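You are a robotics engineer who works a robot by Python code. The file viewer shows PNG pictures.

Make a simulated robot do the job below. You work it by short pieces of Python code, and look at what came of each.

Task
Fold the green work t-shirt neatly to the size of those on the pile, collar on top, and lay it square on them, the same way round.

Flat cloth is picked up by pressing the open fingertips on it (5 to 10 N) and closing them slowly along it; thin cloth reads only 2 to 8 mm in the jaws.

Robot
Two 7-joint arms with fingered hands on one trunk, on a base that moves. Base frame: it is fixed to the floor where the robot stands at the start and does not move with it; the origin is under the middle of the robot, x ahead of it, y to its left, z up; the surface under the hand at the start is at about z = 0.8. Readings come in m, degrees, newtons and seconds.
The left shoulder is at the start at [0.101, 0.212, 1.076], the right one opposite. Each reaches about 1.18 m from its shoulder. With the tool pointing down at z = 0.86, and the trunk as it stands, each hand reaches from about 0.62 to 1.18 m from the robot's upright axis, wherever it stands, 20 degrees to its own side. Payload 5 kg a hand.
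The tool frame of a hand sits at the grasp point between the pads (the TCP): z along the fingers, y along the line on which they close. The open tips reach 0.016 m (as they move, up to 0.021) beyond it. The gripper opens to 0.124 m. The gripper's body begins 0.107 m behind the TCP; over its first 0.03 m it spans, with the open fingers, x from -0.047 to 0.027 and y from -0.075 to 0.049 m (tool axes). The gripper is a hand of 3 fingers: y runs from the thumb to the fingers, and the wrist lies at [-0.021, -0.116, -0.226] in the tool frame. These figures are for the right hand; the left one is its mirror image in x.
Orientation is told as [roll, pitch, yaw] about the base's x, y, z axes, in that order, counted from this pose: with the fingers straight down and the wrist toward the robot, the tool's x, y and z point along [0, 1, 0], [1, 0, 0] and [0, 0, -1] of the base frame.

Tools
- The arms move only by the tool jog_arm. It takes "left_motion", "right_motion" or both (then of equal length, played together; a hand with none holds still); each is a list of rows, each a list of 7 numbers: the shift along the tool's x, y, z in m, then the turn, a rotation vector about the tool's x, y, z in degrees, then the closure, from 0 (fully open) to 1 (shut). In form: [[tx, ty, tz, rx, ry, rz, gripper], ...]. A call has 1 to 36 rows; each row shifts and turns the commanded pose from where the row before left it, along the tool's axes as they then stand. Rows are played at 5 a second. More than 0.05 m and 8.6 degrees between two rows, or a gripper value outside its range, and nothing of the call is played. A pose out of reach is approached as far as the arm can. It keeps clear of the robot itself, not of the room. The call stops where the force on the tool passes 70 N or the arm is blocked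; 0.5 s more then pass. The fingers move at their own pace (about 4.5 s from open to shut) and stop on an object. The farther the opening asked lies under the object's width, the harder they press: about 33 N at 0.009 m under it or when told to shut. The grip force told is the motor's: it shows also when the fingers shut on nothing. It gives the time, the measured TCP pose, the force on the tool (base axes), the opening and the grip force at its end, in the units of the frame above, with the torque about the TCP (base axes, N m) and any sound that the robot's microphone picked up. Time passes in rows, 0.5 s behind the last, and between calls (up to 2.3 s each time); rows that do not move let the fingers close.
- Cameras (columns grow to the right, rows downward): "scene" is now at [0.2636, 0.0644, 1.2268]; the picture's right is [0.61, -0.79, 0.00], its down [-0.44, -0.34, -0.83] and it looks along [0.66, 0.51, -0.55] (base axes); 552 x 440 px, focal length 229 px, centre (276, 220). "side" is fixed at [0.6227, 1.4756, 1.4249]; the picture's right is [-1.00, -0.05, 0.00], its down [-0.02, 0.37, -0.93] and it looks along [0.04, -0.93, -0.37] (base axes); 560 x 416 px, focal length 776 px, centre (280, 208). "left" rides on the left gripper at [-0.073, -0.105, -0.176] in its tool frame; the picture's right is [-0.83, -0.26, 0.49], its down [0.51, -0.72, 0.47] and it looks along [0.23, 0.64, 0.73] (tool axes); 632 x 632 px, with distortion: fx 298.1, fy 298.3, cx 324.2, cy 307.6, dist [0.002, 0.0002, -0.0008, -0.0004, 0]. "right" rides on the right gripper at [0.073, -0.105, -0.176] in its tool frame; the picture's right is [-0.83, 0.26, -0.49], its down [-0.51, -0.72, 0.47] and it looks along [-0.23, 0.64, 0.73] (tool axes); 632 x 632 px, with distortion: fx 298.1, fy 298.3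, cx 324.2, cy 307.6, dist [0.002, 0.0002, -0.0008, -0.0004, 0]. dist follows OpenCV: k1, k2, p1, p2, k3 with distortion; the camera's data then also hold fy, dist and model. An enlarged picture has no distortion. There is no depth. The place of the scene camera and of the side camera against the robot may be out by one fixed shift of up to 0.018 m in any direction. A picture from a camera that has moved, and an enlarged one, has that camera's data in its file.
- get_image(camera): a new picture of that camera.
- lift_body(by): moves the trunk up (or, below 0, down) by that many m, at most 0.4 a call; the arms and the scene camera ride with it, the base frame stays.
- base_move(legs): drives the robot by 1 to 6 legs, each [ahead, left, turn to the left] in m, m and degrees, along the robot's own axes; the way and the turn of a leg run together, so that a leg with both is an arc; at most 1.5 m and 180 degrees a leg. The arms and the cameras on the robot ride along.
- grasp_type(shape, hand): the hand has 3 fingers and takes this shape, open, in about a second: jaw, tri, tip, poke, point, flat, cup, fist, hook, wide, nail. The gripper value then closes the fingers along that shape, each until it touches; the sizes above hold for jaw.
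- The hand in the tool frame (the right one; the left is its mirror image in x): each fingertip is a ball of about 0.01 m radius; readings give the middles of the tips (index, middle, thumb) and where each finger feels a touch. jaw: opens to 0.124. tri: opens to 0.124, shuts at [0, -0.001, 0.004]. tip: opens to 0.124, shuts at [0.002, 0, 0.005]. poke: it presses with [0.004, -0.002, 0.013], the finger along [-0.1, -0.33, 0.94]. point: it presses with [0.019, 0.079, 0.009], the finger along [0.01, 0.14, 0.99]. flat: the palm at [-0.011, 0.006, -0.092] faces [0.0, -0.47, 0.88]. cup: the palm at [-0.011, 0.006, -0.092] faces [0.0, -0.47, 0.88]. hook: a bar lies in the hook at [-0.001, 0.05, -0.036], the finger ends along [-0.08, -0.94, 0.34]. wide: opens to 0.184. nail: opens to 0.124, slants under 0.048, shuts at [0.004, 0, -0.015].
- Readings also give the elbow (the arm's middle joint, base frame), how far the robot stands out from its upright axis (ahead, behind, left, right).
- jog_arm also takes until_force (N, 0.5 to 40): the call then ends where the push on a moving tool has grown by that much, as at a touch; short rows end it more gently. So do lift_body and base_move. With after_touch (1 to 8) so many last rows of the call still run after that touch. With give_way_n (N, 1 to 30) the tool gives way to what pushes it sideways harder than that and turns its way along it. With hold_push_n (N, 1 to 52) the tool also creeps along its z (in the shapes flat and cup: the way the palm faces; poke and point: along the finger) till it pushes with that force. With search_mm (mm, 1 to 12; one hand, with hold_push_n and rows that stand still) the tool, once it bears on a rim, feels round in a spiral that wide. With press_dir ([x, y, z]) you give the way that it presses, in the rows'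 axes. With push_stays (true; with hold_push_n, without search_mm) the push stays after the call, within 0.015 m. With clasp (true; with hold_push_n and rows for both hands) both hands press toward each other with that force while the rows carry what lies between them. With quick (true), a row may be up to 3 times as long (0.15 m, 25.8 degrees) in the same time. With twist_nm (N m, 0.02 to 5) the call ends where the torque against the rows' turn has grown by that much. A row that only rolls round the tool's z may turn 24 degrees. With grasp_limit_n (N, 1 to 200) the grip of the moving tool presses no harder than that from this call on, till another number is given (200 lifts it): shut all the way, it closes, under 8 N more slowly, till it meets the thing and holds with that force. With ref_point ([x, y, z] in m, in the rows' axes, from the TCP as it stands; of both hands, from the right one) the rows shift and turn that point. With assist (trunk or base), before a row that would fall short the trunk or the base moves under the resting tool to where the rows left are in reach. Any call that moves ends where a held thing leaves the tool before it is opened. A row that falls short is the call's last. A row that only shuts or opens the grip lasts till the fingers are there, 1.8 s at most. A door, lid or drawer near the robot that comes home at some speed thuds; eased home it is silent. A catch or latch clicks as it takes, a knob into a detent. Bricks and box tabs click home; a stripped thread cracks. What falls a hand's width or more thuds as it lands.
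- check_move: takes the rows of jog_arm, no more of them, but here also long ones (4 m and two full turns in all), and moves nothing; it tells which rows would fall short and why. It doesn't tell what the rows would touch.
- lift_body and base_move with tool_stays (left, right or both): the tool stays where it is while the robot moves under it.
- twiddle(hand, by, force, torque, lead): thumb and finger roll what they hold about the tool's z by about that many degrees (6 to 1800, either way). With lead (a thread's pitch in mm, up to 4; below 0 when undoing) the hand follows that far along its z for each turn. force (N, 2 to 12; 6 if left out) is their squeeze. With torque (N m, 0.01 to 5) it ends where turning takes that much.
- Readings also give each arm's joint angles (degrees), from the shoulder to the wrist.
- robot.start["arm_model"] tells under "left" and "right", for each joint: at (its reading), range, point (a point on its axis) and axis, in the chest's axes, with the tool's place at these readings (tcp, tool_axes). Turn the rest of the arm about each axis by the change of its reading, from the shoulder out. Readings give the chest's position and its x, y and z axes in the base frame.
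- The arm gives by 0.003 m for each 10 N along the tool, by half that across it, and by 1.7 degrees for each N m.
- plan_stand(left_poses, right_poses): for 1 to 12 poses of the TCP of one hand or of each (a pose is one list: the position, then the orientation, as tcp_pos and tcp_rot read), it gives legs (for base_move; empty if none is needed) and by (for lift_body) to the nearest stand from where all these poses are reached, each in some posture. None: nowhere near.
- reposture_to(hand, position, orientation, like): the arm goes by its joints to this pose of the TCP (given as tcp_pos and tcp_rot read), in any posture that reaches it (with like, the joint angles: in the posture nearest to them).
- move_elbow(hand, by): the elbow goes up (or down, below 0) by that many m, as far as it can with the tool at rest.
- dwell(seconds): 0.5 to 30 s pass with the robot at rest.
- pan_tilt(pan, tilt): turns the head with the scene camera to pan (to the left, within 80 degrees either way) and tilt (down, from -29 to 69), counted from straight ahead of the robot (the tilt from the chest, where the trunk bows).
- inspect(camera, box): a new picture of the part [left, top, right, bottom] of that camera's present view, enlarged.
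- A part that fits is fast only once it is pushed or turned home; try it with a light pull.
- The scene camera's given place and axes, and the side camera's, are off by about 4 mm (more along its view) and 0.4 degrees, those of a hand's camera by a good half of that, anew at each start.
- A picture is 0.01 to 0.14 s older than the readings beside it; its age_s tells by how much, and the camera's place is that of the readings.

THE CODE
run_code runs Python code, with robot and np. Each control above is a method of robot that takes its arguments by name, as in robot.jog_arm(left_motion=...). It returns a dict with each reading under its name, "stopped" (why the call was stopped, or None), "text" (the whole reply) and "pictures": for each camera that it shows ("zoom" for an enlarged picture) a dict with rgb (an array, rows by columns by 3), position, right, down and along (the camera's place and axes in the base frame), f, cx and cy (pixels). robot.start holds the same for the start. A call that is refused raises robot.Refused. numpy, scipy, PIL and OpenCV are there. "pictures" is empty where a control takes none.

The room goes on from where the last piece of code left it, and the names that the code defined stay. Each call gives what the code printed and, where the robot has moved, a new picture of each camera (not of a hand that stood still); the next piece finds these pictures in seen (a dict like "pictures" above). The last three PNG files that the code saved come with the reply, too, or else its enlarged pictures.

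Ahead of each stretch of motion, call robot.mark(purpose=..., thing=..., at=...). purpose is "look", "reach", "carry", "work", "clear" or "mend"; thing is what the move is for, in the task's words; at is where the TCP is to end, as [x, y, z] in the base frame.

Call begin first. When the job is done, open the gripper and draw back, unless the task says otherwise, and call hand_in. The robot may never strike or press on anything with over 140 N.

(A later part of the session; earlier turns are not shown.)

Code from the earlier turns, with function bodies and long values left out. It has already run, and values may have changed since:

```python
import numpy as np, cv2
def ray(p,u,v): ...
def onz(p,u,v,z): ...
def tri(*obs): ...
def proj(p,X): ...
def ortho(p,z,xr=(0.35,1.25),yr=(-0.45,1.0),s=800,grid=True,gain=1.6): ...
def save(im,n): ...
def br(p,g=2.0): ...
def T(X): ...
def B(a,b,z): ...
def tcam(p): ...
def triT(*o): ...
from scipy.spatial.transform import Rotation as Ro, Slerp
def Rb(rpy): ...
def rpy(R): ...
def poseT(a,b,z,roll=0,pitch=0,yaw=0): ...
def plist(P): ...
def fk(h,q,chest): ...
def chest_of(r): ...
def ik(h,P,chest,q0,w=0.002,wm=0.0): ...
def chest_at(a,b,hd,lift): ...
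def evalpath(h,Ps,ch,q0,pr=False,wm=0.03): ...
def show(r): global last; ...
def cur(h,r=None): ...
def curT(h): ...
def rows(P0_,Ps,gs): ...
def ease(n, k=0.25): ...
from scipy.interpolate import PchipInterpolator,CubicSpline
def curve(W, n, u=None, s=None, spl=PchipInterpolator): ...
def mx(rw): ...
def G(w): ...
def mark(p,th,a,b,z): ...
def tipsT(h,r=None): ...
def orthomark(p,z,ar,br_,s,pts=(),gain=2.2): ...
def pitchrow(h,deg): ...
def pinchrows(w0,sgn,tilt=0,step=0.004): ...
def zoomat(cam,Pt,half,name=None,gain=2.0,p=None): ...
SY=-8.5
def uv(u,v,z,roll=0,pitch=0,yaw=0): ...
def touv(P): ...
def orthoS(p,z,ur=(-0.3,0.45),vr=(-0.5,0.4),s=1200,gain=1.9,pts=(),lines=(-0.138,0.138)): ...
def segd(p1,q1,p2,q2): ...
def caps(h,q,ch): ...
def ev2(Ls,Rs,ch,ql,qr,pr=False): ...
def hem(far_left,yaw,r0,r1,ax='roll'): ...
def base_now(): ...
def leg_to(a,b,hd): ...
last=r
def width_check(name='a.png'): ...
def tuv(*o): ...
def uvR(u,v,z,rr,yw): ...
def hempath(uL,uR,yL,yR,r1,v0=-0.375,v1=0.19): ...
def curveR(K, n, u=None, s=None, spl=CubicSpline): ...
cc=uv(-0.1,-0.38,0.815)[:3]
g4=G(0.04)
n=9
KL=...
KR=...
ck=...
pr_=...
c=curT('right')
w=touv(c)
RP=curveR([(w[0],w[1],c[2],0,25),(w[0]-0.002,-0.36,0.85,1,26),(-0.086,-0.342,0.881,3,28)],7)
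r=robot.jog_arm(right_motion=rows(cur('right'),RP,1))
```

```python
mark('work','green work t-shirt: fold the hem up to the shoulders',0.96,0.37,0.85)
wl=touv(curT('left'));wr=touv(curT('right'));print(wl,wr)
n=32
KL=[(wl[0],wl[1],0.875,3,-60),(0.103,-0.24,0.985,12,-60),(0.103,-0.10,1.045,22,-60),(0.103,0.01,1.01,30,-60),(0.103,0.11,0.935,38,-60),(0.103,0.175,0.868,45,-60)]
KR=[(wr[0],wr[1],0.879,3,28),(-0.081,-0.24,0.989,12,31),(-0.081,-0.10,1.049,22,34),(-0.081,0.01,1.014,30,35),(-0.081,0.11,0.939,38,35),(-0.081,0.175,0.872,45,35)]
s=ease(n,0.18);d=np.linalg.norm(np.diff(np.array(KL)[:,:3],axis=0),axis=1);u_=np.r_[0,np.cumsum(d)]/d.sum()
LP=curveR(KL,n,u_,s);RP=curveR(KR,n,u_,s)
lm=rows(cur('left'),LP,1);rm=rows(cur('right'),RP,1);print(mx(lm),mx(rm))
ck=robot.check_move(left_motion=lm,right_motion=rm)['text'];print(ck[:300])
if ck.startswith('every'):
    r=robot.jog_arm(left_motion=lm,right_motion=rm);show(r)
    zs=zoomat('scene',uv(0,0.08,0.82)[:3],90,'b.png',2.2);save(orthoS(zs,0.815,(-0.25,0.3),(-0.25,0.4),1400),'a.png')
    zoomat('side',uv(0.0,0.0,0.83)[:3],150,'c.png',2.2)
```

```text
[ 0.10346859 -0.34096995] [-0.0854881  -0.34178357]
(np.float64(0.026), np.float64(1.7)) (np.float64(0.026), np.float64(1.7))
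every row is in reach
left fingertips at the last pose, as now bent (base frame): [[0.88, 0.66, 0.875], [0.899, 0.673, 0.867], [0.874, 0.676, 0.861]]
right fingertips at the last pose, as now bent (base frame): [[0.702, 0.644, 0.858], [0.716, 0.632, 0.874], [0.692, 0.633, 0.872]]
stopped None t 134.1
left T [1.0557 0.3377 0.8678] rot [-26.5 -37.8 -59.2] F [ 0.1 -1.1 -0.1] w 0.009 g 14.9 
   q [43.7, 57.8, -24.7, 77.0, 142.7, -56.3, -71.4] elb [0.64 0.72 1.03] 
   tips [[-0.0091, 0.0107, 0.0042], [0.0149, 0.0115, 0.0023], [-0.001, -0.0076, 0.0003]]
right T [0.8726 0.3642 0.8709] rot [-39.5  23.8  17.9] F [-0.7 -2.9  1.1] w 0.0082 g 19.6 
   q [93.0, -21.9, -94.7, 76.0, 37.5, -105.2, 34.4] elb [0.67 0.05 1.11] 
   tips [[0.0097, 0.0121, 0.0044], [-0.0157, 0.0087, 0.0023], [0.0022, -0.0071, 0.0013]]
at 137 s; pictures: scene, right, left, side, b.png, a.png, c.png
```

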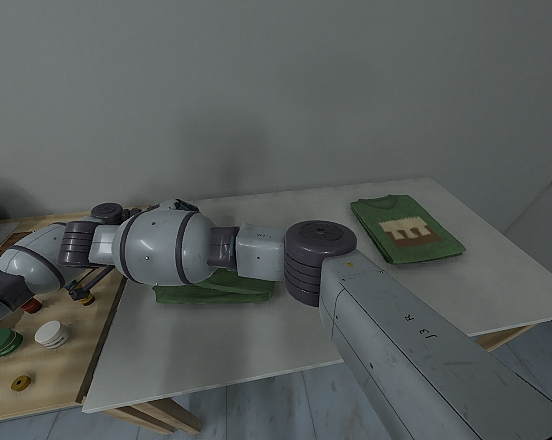

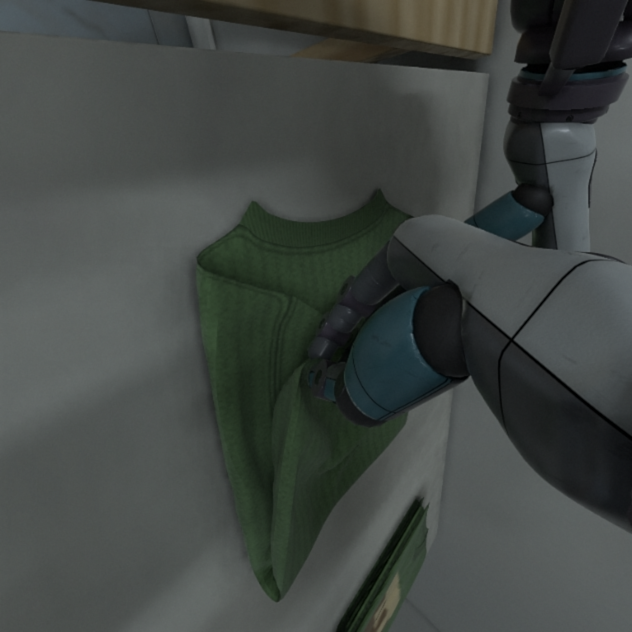

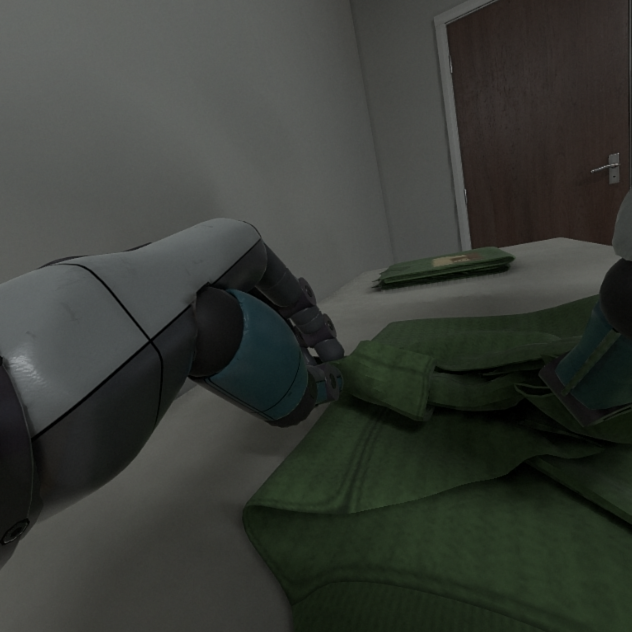

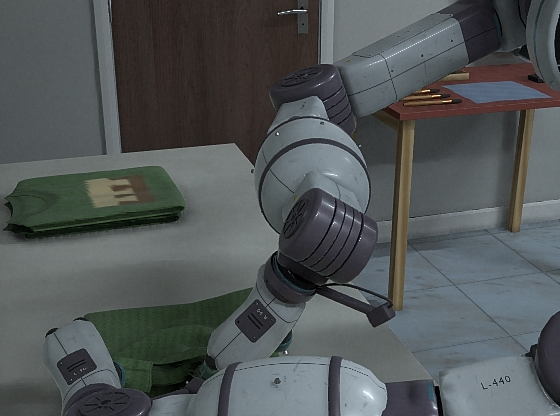

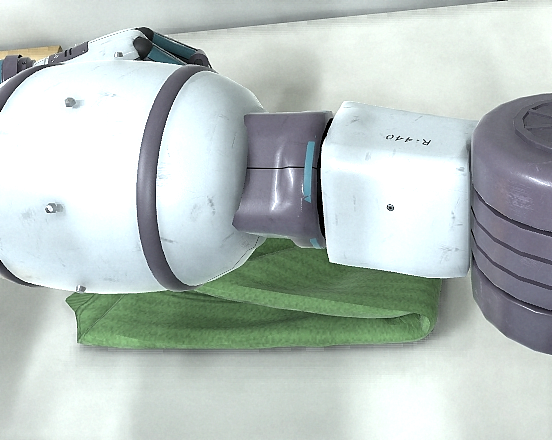

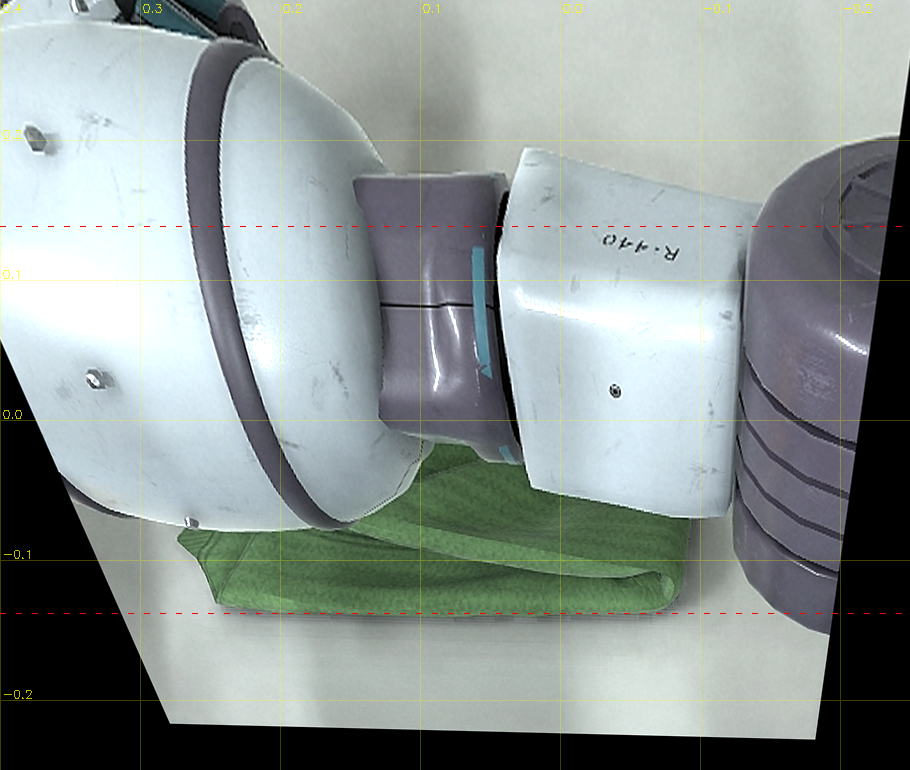

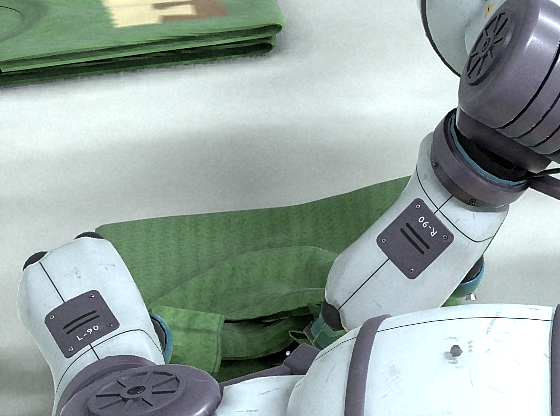

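```python
zc=zoomat('side',uv(0.0,0.0,0.83)[:3],150)
za=zoomat('left',uv(0.05,0.05,0.83)[:3],170,'a.png',3)
zr=zoomat('right',uv(-0.08,0.1,0.83)[:3],230,'b.png',3)
save(orthoS(zc,0.818,(-0.25,0.3),(-0.25,0.4),1400,2.2),'c.png')
pr_=robot.get_image(camera='right')['pictures']['right'];pl=robot.get_image(camera='left')['pictures']['left']
for nm,(u,v),z_ in (('collar near',(254,201),0.803),('collar far',(379,189),0.803),('shoulder near',(197,258),0.806),('fold near',(277,601),0.815)):
    print(nm,touv(T(onz(pr_,u,v,z_))).round(3))
print('fold far',tuv((pl,393,321),(seen['side'],88,313)))
```

```text
collar near [-0.081  0.285]
collar far [0.075 0.288]
shoulder near [-0.131  0.254]
fold near [-0.119 -0.162]
fold far (array([ 0.148, -0.107]), 0.807, [0.0028, 0.0028])
at 137 s; pictures: a.png, b.png, c.png
```

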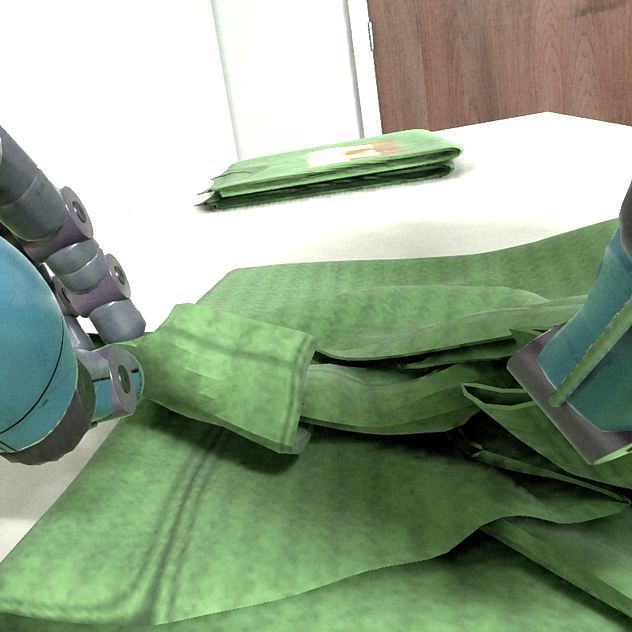

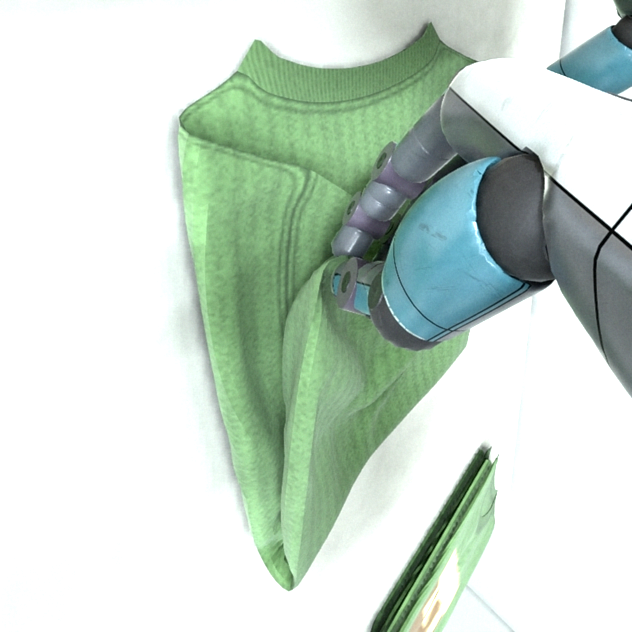

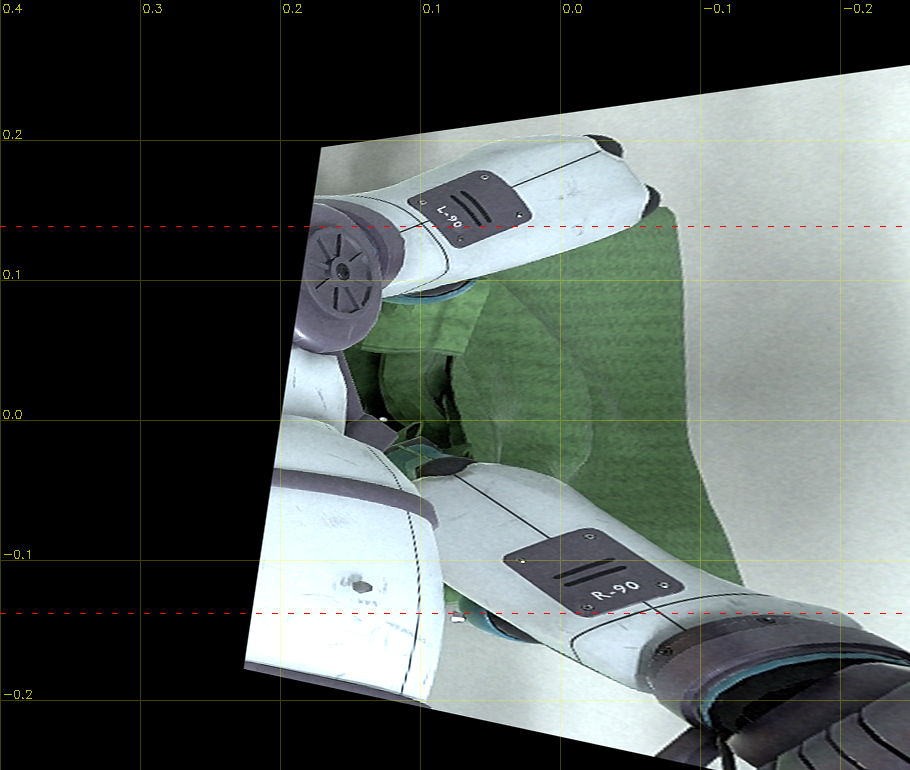

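```python
n=7
for r1 in (48,45,40,35):
    KL=[(0.103,0.175,0.868,45,-60),(0.108,0.2,0.856,(45+r1)/2,-60),(0.113,0.216,0.838,r1,-60)]
    KR=[(-0.081,0.175,0.871,45,35),(-0.087,0.2,0.86,(45+r1)/2,35),(-0.093,0.214,0.845,r1,35)]
    LP=curveR(KL,n);RP=curveR(KR,n)
    lm=rows(cur('left'),LP,1);rm=rows(cur('right'),RP,1)
    ck=robot.check_move(left_motion=lm,right_motion=rm)['text'];print(r1,mx(lm),mx(rm),ck[:260])
    if ck.startswith('every'): break
if ck.startswith('every'):
    r=robot.jog_arm(left_motion=lm,right_motion=rm);show(r)
    zs=zoomat('scene',uv(0,0.08,0.82)[:3],90);save(orthoS(zs,0.812,(-0.25,0.3),(-0.25,0.4),1400),'a.png')
    zc=zoomat('side',uv(0.0,0.0,0.83)[:3],150);save(orthoS(zc,0.818,(-0.25,0.3),(-0.25,0.4),1400,2.2),'c.png')
    zoomat('left',uv(0.05,0.12,0.83)[:3],190,'b.png',3)
```

```text
48 (np.float64(0.01), np.float64(0.6)) (np.float64(0.009), np.float64(0.6)) right hand would fall short: row 3, 4, 5, 6 (row 3: joint 2 at its end (1 is at the shoulder); short by 0.008 m and 0.0 degrees; no clear posture reaches the last pose from here; it does with the base 0.071 m ahead and 0.071 to the left; it does with the tool 
45 (np.float64(0.01), np.float64(0.1)) (np.float64(0.009), np.float64(0.2)) right hand would fall short: row 3, 4, 5, 6 (row 3: joint 2 at its end (1 is at the shoulder); short by 0.005 m and 0.0 degrees; no clear posture reaches the last pose from here; it does with the base 0.071 m ahead and 0.071 to the left; it does with the tool 
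40 (np.float64(0.01), np.float64(1.0)) (np.float64(0.009), np.float64(1.0)) right hand would fall short: row 5 (row 5: joint 2 at its end (1 is at the shoulder); short by 0.011 m and 1.0 degrees; no clear posture reaches the last pose from here; it does with the base 0.071 m ahead and 0.071 to the left; it does with the tool turned by
35 (np.float64(0.01), np.float64(2.0)) (np.float64(0.009), np.float64(2.1)) every row is in reach
left fingertips at the last pose, as now bent (base frame): [[0.882, 0.7, 0.843], [0.901, 0.714, 0.837], [0.876, 0.718, 0.833]]
right fingertips at the last pose, as now bent (base frame): [[0.682, 0.682, 0.833], [0.698, 0.668, 0.847], [0
stopped None t 138.4
left T [1.0709 0.3751 0.8376] rot [-19.3 -29.9 -63.3] F [-0.4 -1.2  0. ] w 0.007 g 15.2 
   q [47.3, 60.2, -29.4, 73.9, 136.2, -56.8, -70.9] elb [0.65 0.73 1.05] 
   tips [[-0.0081, 0.0104, 0.0042], [0.0147, 0.0117, 0.0035], [-0.0003, -0.0095, 0.0022]]
right T [0.8668 0.4039 0.8446] rot [-29.7  19.3  21.5] F [-0.9 -2.2  0.8] w 0.0082 g 20.0 
   q [89.0, -21.3, -93.1, 77.0, 35.2, -98.4, 38.6] elb [0.66 0.05 1.09] 
   tips [[0.0097, 0.0121, 0.0044], [-0.0157, 0.0087, 0.0023], [0.0022, -0.0071, 0.0013]]
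at 139 s; pictures: scene, right, left, side, a.png, c.png, b.png
```

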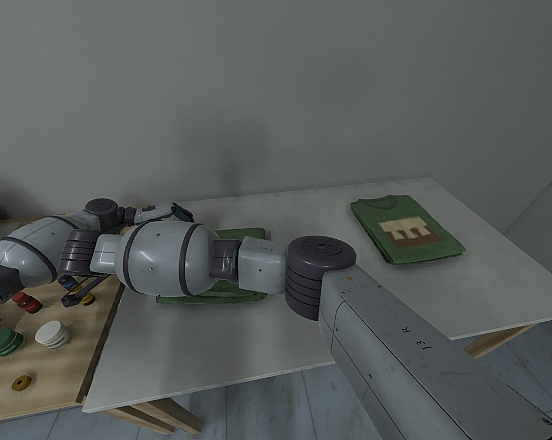

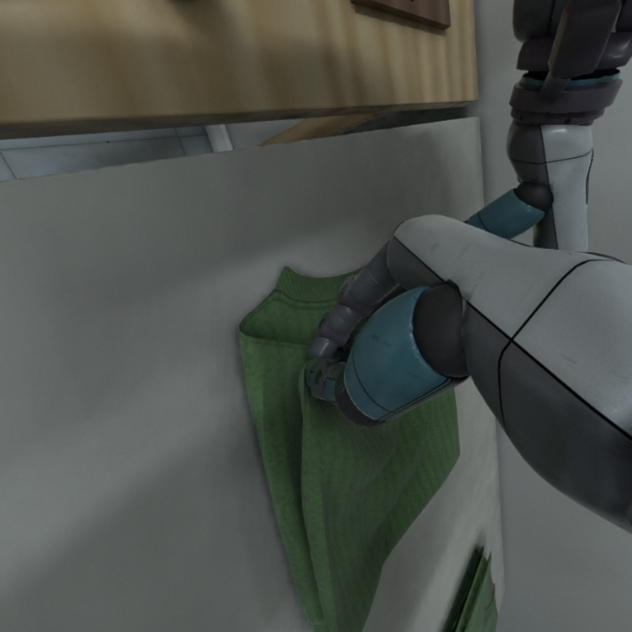

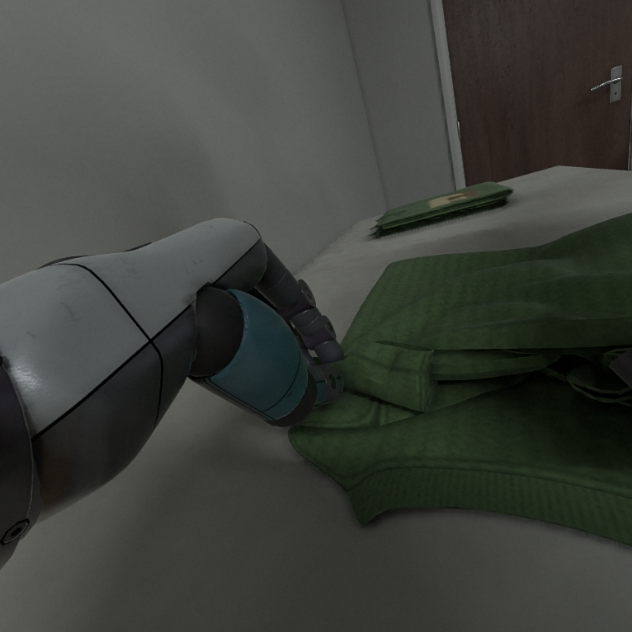

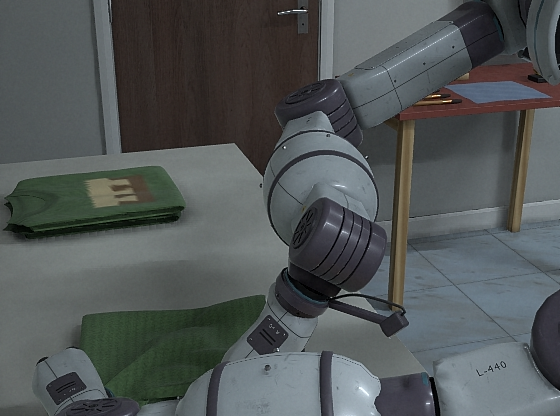

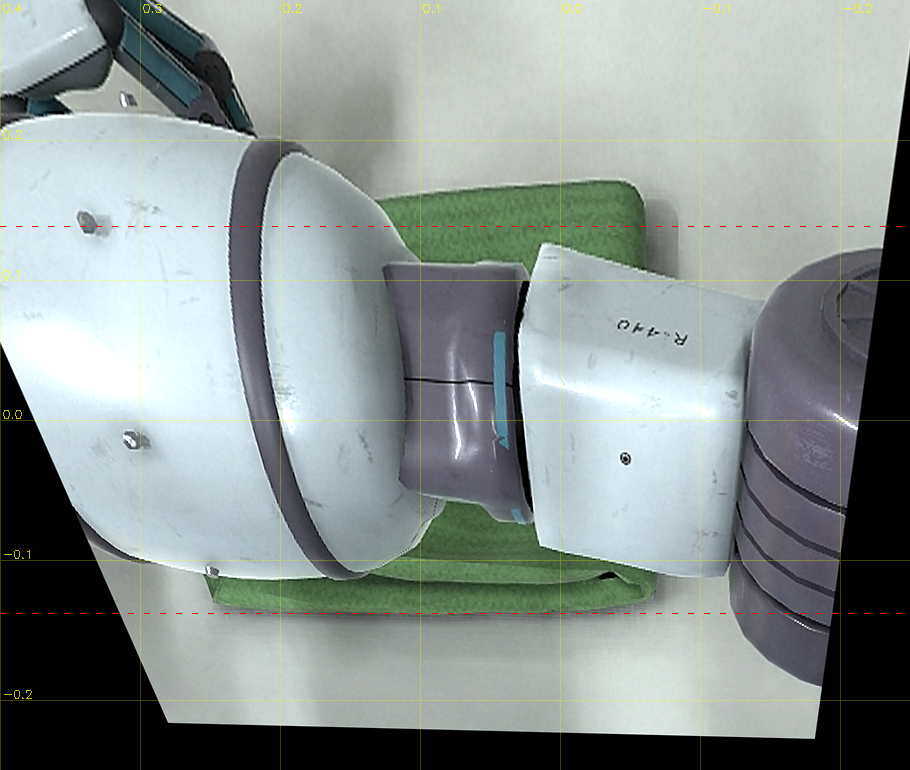

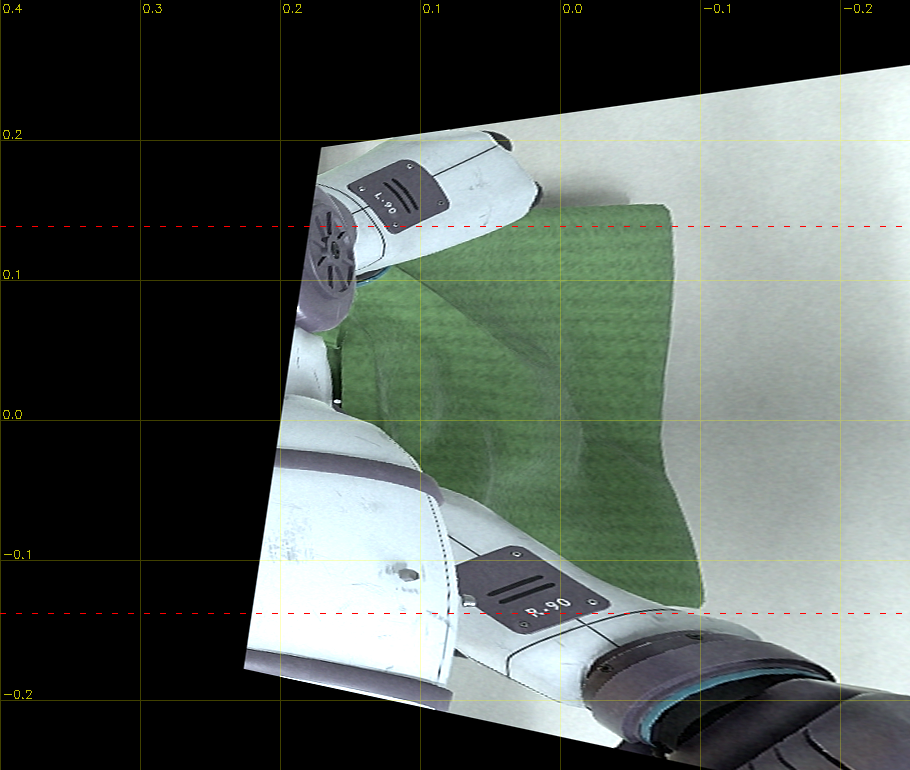

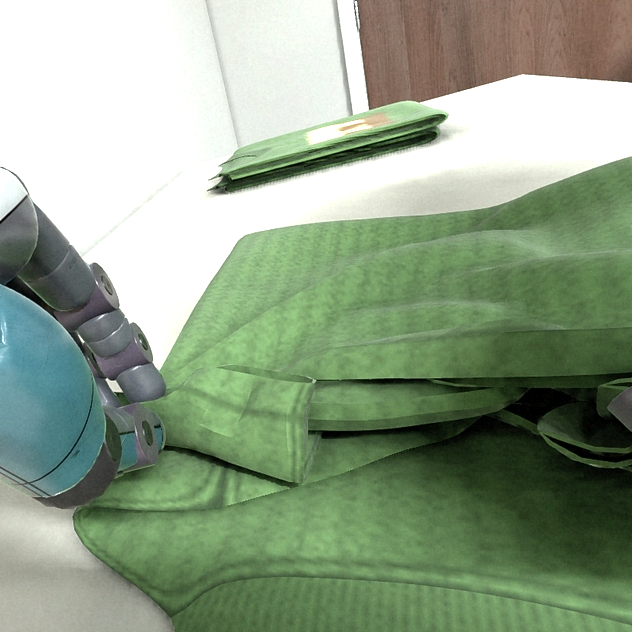

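```python
mark('clear','green work t-shirt',0.93,0.15,0.95)
go=G(0.026)
n=18
KL=[(0.113,0.216,0.841,35,-60),(0.117,0.226,0.868,28,-60),(0.118,0.2,0.925,15,-66),(0.118,0.06,0.96,-5,-85)]
KR=[(-0.093,0.214,0.848,35,35),(-0.097,0.22,0.874,26,35),(-0.104,0.185,0.93,12,22),(-0.115,-0.03,0.965,-5,-25)]
u_=[0,0.18,0.42,1]
LP=curveR(KL,n,u_,spl=PchipInterpolator);RP=curveR(KR,n,u_,spl=PchipInterpolator)
l0=poseT(*uvR(*KL[0]));r0=poseT(*uvR(*KR[0]))
lm=rows(cur('left'),[l0]+LP,go);rm=rows(cur('right'),[r0]+RP,go)
lm.insert(1,[0,0,0,0,0,0,go]);rm.insert(1,[0,0,0,0,0,0,go]);lm.insert(1,[0,0,0,0,0,0,go]);rm.insert(1,[0,0,0,0,0,0,go]);print(mx(lm),mx(rm))
ck=robot.check_move(left_motion=lm,right_motion=rm)['text'];print(ck[:300])
if ck.startswith('every'):
    r=robot.jog_arm(left_motion=lm,right_motion=rm);show(r)
    zs=zoomat('scene',uv(0,0.1,0.82)[:3],80,'b.png',2.2);save(orthoS(zs,0.815,(-0.25,0.3),(-0.25,0.4),1400),'a.png')
    zoomat('side',uv(0.0,0.05,0.83)[:3],150,'c.png',2.2)
```

```text
(np.float64(0.022), np.float64(4.9)) (np.float64(0.033), np.float64(6.8))
every row is in reach
left fingertips at the last pose, as now bent (base frame): [[0.912, 0.551, 0.955], [0.934, 0.557, 0.955], [0.914, 0.572, 0.959]]
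right fingertips at the last pose, as now bent (base frame): [[0.719, 0.436, 0.962], [0.71, 0.412, 0.961], [0.699, 0.433, 0.965]]
stopped None t 143.4
left T [1.053  0.2207 0.9601] rot [  0.1   5.  -93.7] F [ 0.1 -0.  -0.2] w 0.0261 g 0.1 
   q [81.9, 51.8, -51.0, 88.8, 91.9, -77.9, -43.8] elb [0.77 0.63 1.12] 
   tips [[-0.0082, 0.0221, 0.0053], [0.016, 0.0228, 0.005], [-0.0003, -0.0238, 0.0029]]
right T [0.8087 0.1664 0.9658] rot [  4.4   2.2 -33.4] F [-0.3 -0.1  0. ] w 0.0254 g 0.1 
   q [105.1, 14.0, -92.4, 121.1, 47.0, -103.3, 116.1] elb [ 0.63 -0.24  1.19] 
   tips [[0.0081, 0.022, 0.0049], [-0.0153, 0.0232, 0.0047], [-0.0002, -0.0248, 0.004]]
at 143 s; pictures: scene, right, left, side, b.png, a.png, c.png
```

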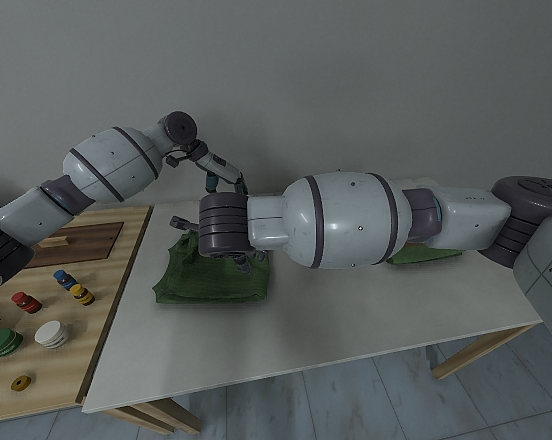

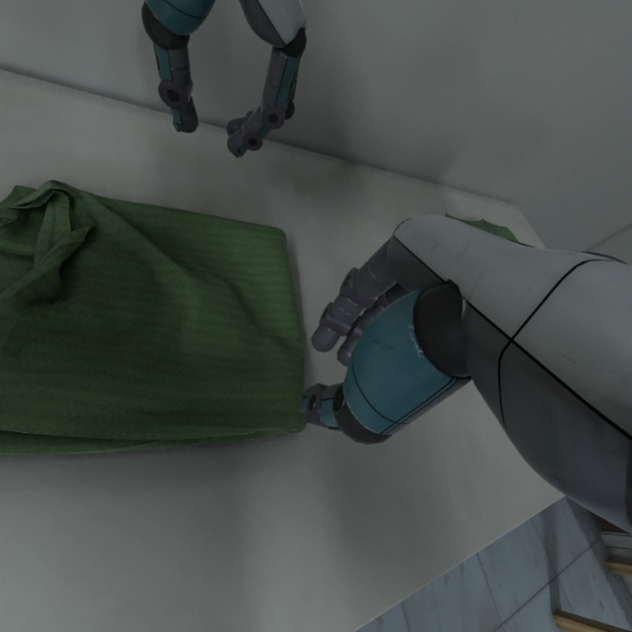

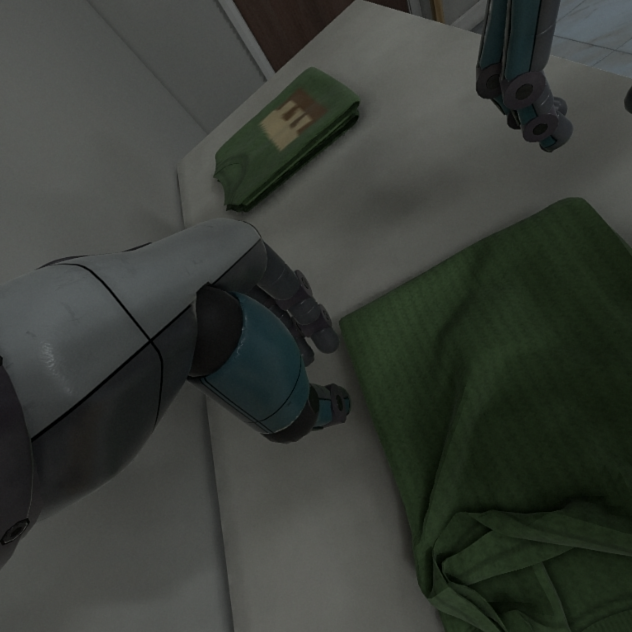

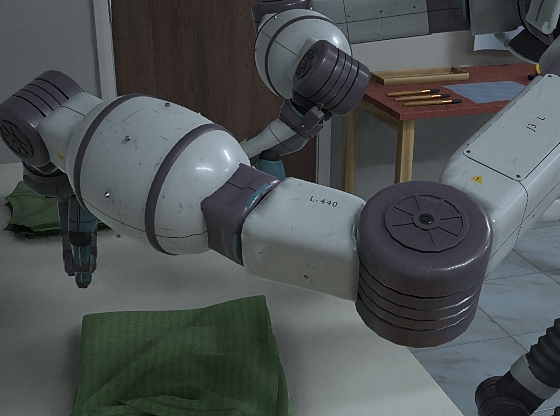

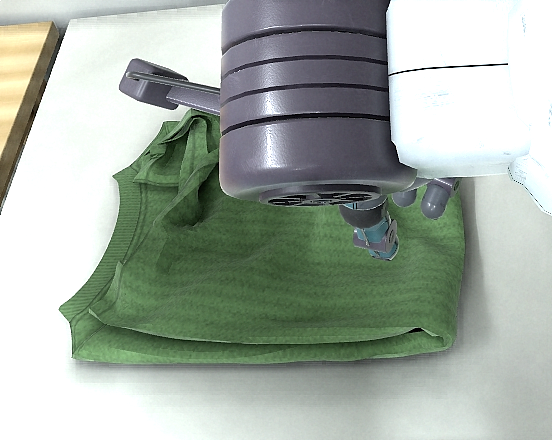

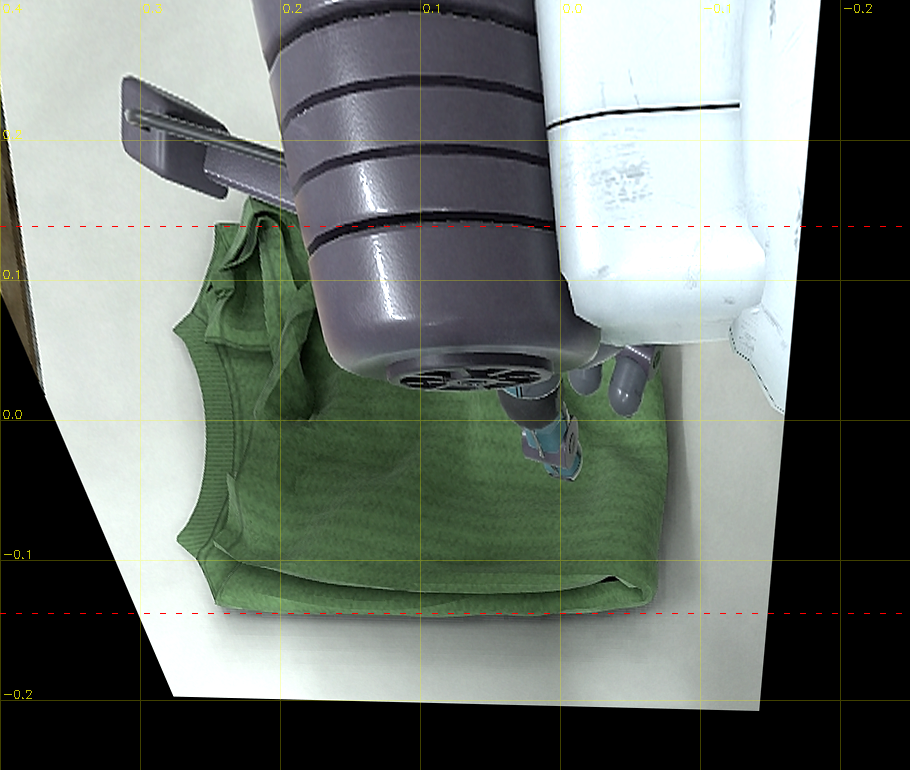

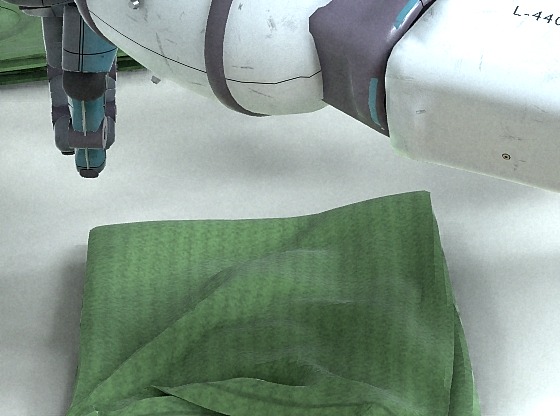

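```python
sd=seen['side'];pl=seen['left'];pr_=seen['right']
print('floor pts',[T(onz(sd,u,v,0)).round(2) for u,v in ((397,310),(346,254),(516,232),(330,256),(440,232))])
print('fold far',tuv((pl,340,320),(pr_,284,232),(sd,83,317)))
print('fold near',tuv((pl,580,198),(pr_,303,430),(sd,263,296)))
za=zoomat('left',uv(0.0,-0.05,0.82)[:3],150);zr=zoomat('right',uv(0.0,-0.03,0.82)[:3],130)
save(orthoS(za,0.815,(-0.2,0.2),(-0.15,0.2),2000,3),'a.png');save(orthoS(zr,0.815,(-0.2,0.2),(-0.15,0.2),2000,3),'b.png')
zoomat('left',uv(0.05,0.2,0.82)[:3],130,'c.png',3);
```

```text
floor pts [array([-0.06, -1.1 ,  0.  ]), array([-0.06, -1.61,  0.  ]), array([-0.89, -1.6 ,  0.  ]), array([ 0.01, -1.61,  0.  ]), array([-0.56, -1.7 ,  0.  ])]
fold far (array([ 0.144, -0.056]), 0.827, [0.0094, 0.0034, 0.0069])
fold near (array([-0.135, -0.053]), 0.843, [0.0085, 0.0074, 0.0099])
at 143 s; pictures: a.png, b.png, c.png
```

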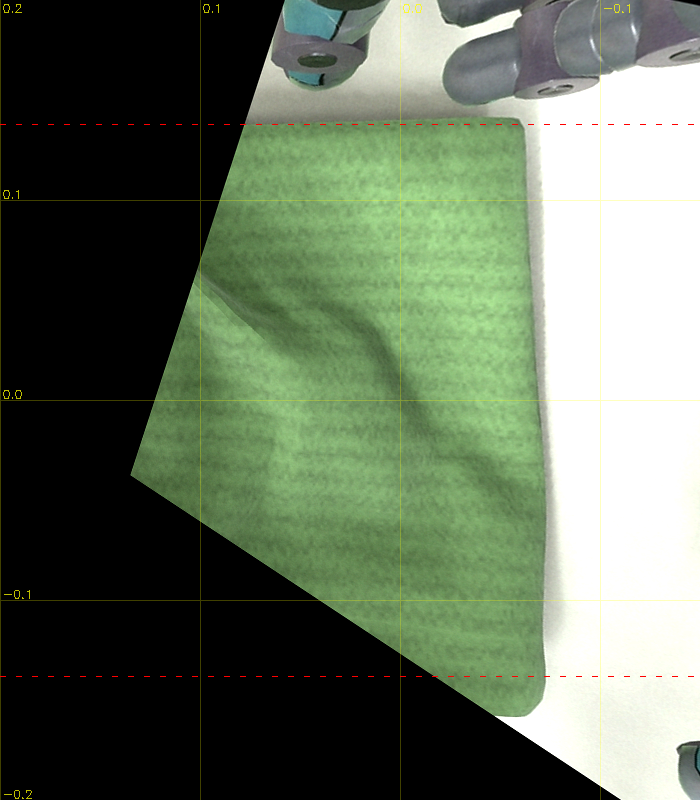

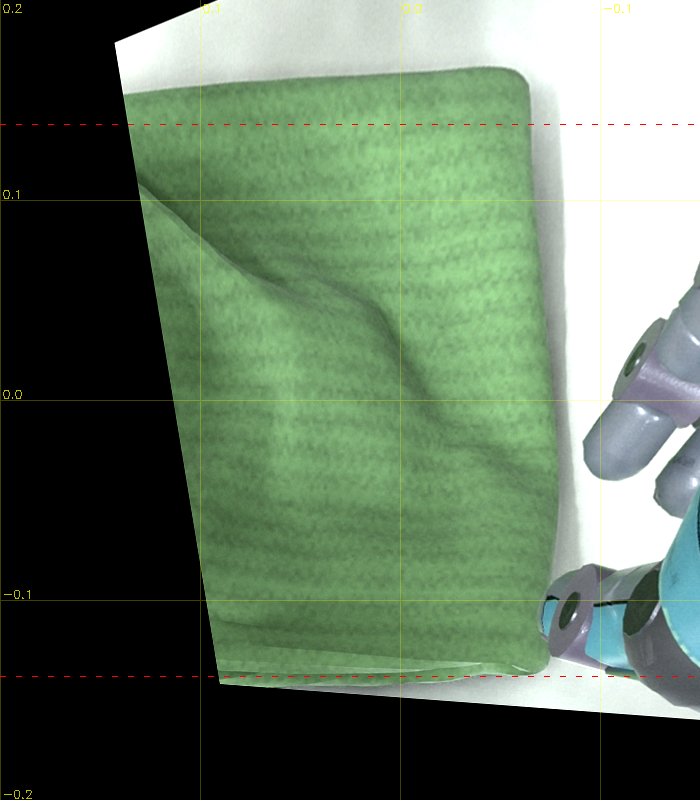

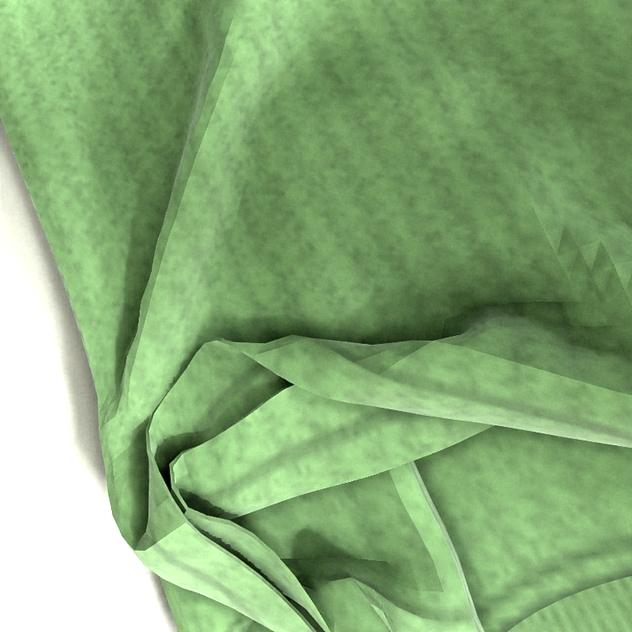

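```python
def pair(a,b,z,psi,pitch,hs=0.109,toe=6,dz=0.005):
    t=np.radians(psi);l=np.array([-np.sin(t),np.cos(t)]);out=[]
    for sg in (1,-1):
        R=Ro.from_euler('z',psi,degrees=True)*Ro.from_euler('y',pitch,degrees=True)*Ro.from_euler('z',-sg*toe,degrees=True)
        out.append([a+sg*hs*l[0],b+sg*hs*l[1],z+(dz if sg<0 else 0)]+list(R.as_euler('xyz',degrees=True)))
    return out
def pairpath(K,n,u=None,s=None,spl=PchipInterpolator,**kw):
    K=np.array(K,float)
    if u is None:
        d=np.linalg.norm(np.diff(K[:,:3],axis=0),axis=1)+0.002*np.linalg.norm(np.diff(K[:,3:5],axis=0),axis=1);u=np.r_[0,np.cumsum(d)]/d.sum()
    W=[pair(*w,**kw) for w in spl(u,K,axis=0)(ease(n) if s is None else s)]
    return [poseT(*w[0]) for w in W],[poseT(*w[1]) for w in W]
c0=uv(0.009,-0.0525,0.82);PS0=SY-90-2.0;print(c0)
Kp=[(c0[0],c0[1],0.87,PS0,10),(c0[0],c0[1],0.817,PS0,10),(c0[0],c0[1]+0.005,0.817,PS0,20),(c0[0]+0.005,c0[1]+0.03,0.92,PS0,14),(c0[0],c0[1]+0.0,1.06,PS0+4,6),(0.92,0.06,1.2,PS0+15,0),(0.925,0.0,1.225,-55,0),(0.93,-0.055,1.225,-22,0)]
W=[pair(*k) for k in Kp];ch=chest_of(last)
print(ev2([w[0] for w in W],[w[1] for w in W],ch,last['left_joint angles'],last['right_joint angles'],True))
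print(robot.check_move(left_motion=rows(cur('left'),[poseT(*w[0]) for w in W],0.8),right_motion=rows(cur('right'),[poseT(*w[1]) for w in W],0.8))['text'][:600])
Kq=[(0.98,-0.418,1.225,0,0),(1.22,-0.418,1.2,0,-5),(1.1,-0.418,1.08,0,-20),(0.95,-0.418,0.94,0,-35),(0.84,-0.418,0.865,0,-50)]
W=[pair(*k) for k in Kq]
for a_ in (0.22,0.25):
    print(ev2([w[0] for w in W],[w[1] for w in W],chest_at(a_,-0.418,0,0),[100,50,-70,100,50,-70,60],[100,50,-70,100,50,-70,60],True))
```

```text
[np.float64(0.9286411486859526), np.float64(0.12574638247333286), 0.82, 0, 0, -8.5]
[ 91.  40. -71.  80.  94. -73. -51.] 0.0 [0.82 0.53 1.13] | [ 107.    6. -102.  102.   75. -106.  170.] 0.0 [ 0.66 -0.19  1.2 ] clr 0.036
[ 87.  39. -71.  77.  91. -70. -54.] 0.0 [0.81 0.52 1.1 ] | [ 105.    5. -106.   99.   72. -102.  170.] 0.0 [ 0.66 -0.18  1.18] clr 0.035
[ 92.  37. -78.  76.  87. -74. -48.] 0.0 [0.83 0.5  1.13] | [ 102.   11. -102.  103.   69.  -96.  168.] 0.0 [ 0.63 -0.22  1.16] clr 0.04
[ 98.  43. -76.  82.  96. -76. -49.] 0.0 [0.83 0.55 1.17] | [ 107.    6.  -95.  103.   76. -109.  170.] 0.0 [ 0.66 -0.18  1.21] clr 0.035
[104.  45. -72.  85. 103. -78. -43.] 0.0 [0.83 0.56 1.22] | [ 140.    2. -111.  105.  102.  -95.  164.] 0.0 [ 0.63 -0.15  1.47] clr 0.045
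[112.  43. -67.  86. 103. -78. -26.] 0.0 [0.84 0.54 1.27] | [ 152.   13. -108.  110.  101. -102.  144.] 0.0 [ 0.55 -0.21  1.55] clr 0.045
[116.  46. -70.  98.  86. -74.  13.] 0.0 [0.83 0.56 1.29] | [143.  33. -98. 116.  79. -98. 106.] 0.0 [ 0.48 -0.35  1.47] clr 0.045
[125.  44. -81. 108.  71. -83.  59.] 0.0 [0.83 0.55 1.35] | [126.  45. -82. 108.  72. -83.  58.] 0.0 [ 0.44 -0.42  1.35] clr 0.045
(0.0, 2, 0.035)
every row is in reach
left fingertips at the last pose, as now bent (base frame): [[0.918, 0.359, 1.22], [0.923, 0.383, 1.22], [0.874, 0.374, 1.222]]
right fingertips at the last pose, as now bent (base frame): [[0.911, 0.163, 1.226], [0.912, 0.139, 1.226], [0.864, 0.151, 1.227]]
[124.  43. -81. 105.  70. -83.  57.] 0.0 [0.65 0.09 1.34] | [124.  43. -81. 105.  71. -83.  56.] 0.0 [ 0.65 -0.93  1.35] clr 0.045
[115.  24. -72.  63.  60. -71.  32.] 0.0 [ 0.73 -0.04  1.29] | [115.  24. -72.  63.  60. -71.  32.] 0.0 [ 0.73 -0.79  1.29] clr 0.045
[ 97.  40. -69. 101.  32. -68.  56.] 0.0 [0.66 0.07 1.17] | [ 98.  40. -70. 102.  32. -68.  56.] 0.0 [ 0.66 -0.91  1.17] clr 0.045
[ 59.  44. -55. 124.  -9. -67.  63.] 0.0 [0.51 0.1  0.99] | [ 59.  44. -55. 124.  -9. -67.  63.] 0.0 [ 0.51 -0.94  0.99] clr 0.045
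[ 31.  42. -48. 127. -50. -56.  75.] 0.0 [0.35 0.09 0.9 ] | [ 30.  42. -48. 128. -49. -56.  74.] 0.0 [ 0.35 -0.93  0.9 ] clr 0.045
(0.0, 16, 0.045)
[125.  45. -81. 110.  71. -84.  59.] 0.0 [0.67 0.11 1.35] | [125.  45. -81. 110.  71. -84.  59.] 0.0 [ 0.67 -0.94  1.35] clr 0.045
[115.  28. -74.  71.  60. -72.  37.] 0.0 [ 0.75 -0.01  1.29] | [116.  28. -74.  71.  61. -73.  37.] 0.0 [ 0.75 -0.82  1.3 ] clr 0.045
[ 98.  42. -71. 106.  32. -70.  59.] 0.0 [0.68 0.09 1.18] | [ 98.  42. -71. 107.  32. -70.  59.] 0.0 [ 0.68 -0.93  1.18] clr 0.045
[ 57.  45. -55. 127. -11. -69.  64.] 0.0 [0.52 0.11 0.98] | [ 57.  45. -55. 128. -10. -69.  64.] 0.0 [ 0.53 -0.95  0.98] clr 0.045
[ 26.  41. -46. 130. -52. -55.  74.] 0.0 [0.35 0.09 0.9 ] | [ 27.  43. -48. 131. -52. -57.  75.] 0.0 [ 0.36 -0.93  0.9 ] clr 0.045
(0.0, 13, 0.045)
at 143 s; pictures: scene, side
```

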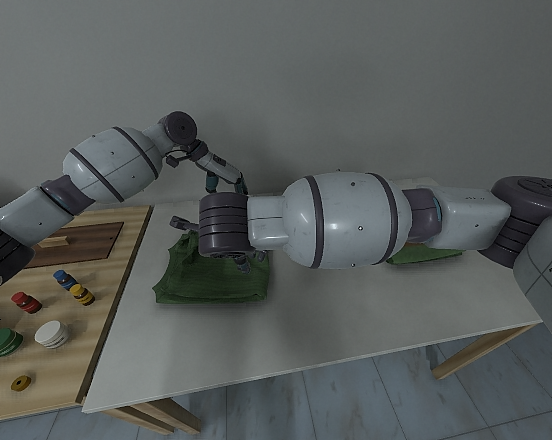

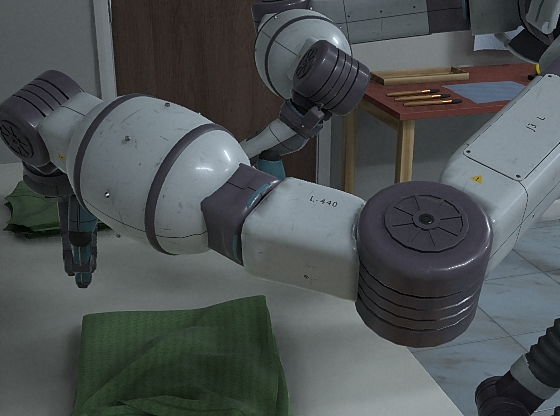

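```python
mark('reach','folded green work t-shirt: folded end',c0[0],c0[1],0.82)
PS0=SY-90+1.9;TOE=8
W=pair(c0[0],c0[1],0.858,PS0,10,toe=TOE,dz=0.012)
n=15;g5=G(0.036)
cl=curT('left');cr=curT('right')
LP=curve([cl,[W[0][0],W[0][1]+0.015,0.905]+W[0][3:],W[0]],n,u=[0,0.7,1])
RP=curve([cr,[W[1][0],W[1][1],0.905]+W[1][3:],W[1]],n,u=[0,0.75,1])
lm=rows(cur('left'),LP,g5);rm=rows(cur('right'),RP,g5);print(mx(lm),mx(rm))
ck=robot.check_move(left_motion=lm,right_motion=rm)['text'];print(ck[:200])
if ck.startswith('every'):
    r=robot.jog_arm(left_motion=lm,right_motion=rm);show(r)
    pl=robot.get_image(camera='left')['pictures']['left'];pr_=robot.get_image(camera='right')['pictures']['right']
    save(orthoS(pl,0.812,(-0.02,0.2),(-0.15,0.1),2600,2.8,tipsT('left')),'a.png')
    save(orthoS(pr_,0.82,(-0.2,0.02),(-0.15,0.1),2600,2.8,tipsT('right')),'b.png')
    zoomat('scene',uv(0.0,-0.05,0.82)[:3],55,'c.png',2.2)
    print([touv(t).round(3) for t in tipsT('left')],[touv(t).round(3) for t in tipsT('right')])
```

```text
(np.float64(0.015), np.float64(2.1)) (np.float64(0.012), np.float64(9.3))
every row is in reach
left fingertips at the last pose, as now bent (base frame): [[0.932, 0.435, 0.849], [0.956, 0.436, 0.849], [0.936, 0.48, 0.859]]
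right fingertips at the last pose, as now bent (b
Traceback (most recent call last):
  File "code74", line 12, in <module>
    r=robot.jog_arm(left_motion=lm,right_motion=rm);show(r)
Refused: row 4 steps farther than a row can; nothing moved
at 143 s; pictures: scene, side
```

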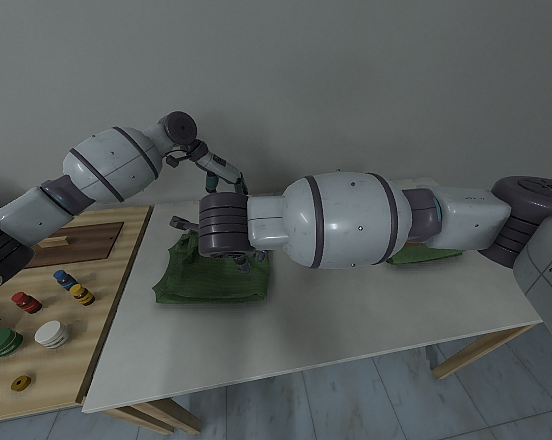

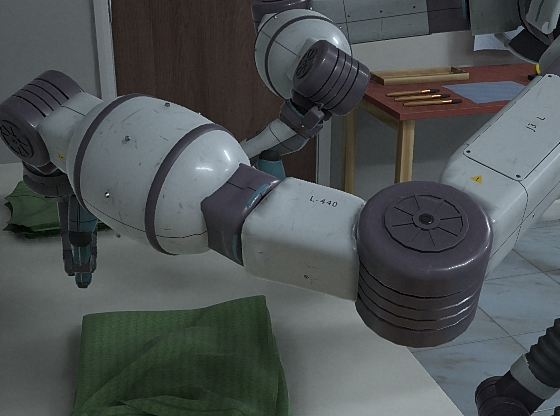

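```python
n=18
LP=curve([cl,[W[0][0],W[0][1]+0.015,0.905]+W[0][3:],W[0]],n,u=[0,0.7,1])
RP=curve([cr,[W[1][0],W[1][1],0.905]+W[1][3:],W[1]],n,u=[0,0.75,1])
lm=rows(cur('left'),LP,g5);rm=rows(cur('right'),RP,g5);print(mx(lm),mx(rm))
r=robot.jog_arm(left_motion=lm,right_motion=rm);show(r)
pl=robot.get_image(camera='left')['pictures']['left'];pr_=robot.get_image(camera='right')['pictures']['right']
save(orthoS(pl,0.812,(-0.02,0.2),(-0.15,0.1),2600,2.8,tipsT('left')),'a.png')
save(orthoS(pr_,0.82,(-0.2,0.02),(-0.15,0.1),2600,2.8,tipsT('right')),'b.png')
zoomat('scene',uv(0.0,-0.05,0.82)[:3],55,'c.png',2.2)
print([touv(t).round(3) for t in tipsT('left')],[touv(t).round(3) for t in tipsT('right')])
```

```text
(np.float64(0.013), np.float64(1.8)) (np.float64(0.01), np.float64(8.1))
stopped None t 147.3
left T [1.0376 0.1135 0.8575] rot [  -1.1    9.9 -104.8] F [-0.3  0.1  0. ] w 0.0355 g 0.1 
   q [82.3, 38.4, -58.7, 79.5, 85.4, -77.9, -50.7] elb [0.8  0.52 1.08] 
   tips [[-0.0083, 0.028, 0.005], [0.0155, 0.028, 0.0047], [0.0002, -0.029, 0.0032]]
right T [0.8211 0.1381 0.8701] rot [  1.4   9.7 -88.6] F [-0.3 -0.2  0.1] w 0.0343 g 0.0 
   q [106.6, 7.5, -102.1, 103.5, 71.0, -105.3, 164.8] elb [ 0.65 -0.2   1.2 ] 
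   tips [[0.0087, 0.0275, 0.005], [-0.0152, 0.0278, 0.0052], [0.0004, -0.0291, 0.0038]]
[array([ 0.107, -0.074]), array([ 0.131, -0.077]), array([ 0.122, -0.02 ])] [array([-0.086, -0.081]), array([-0.109, -0.085]), array([-0.104, -0.027])]
at 147 s; pictures: scene, right, left, side, a.png, b.png, c.png
```

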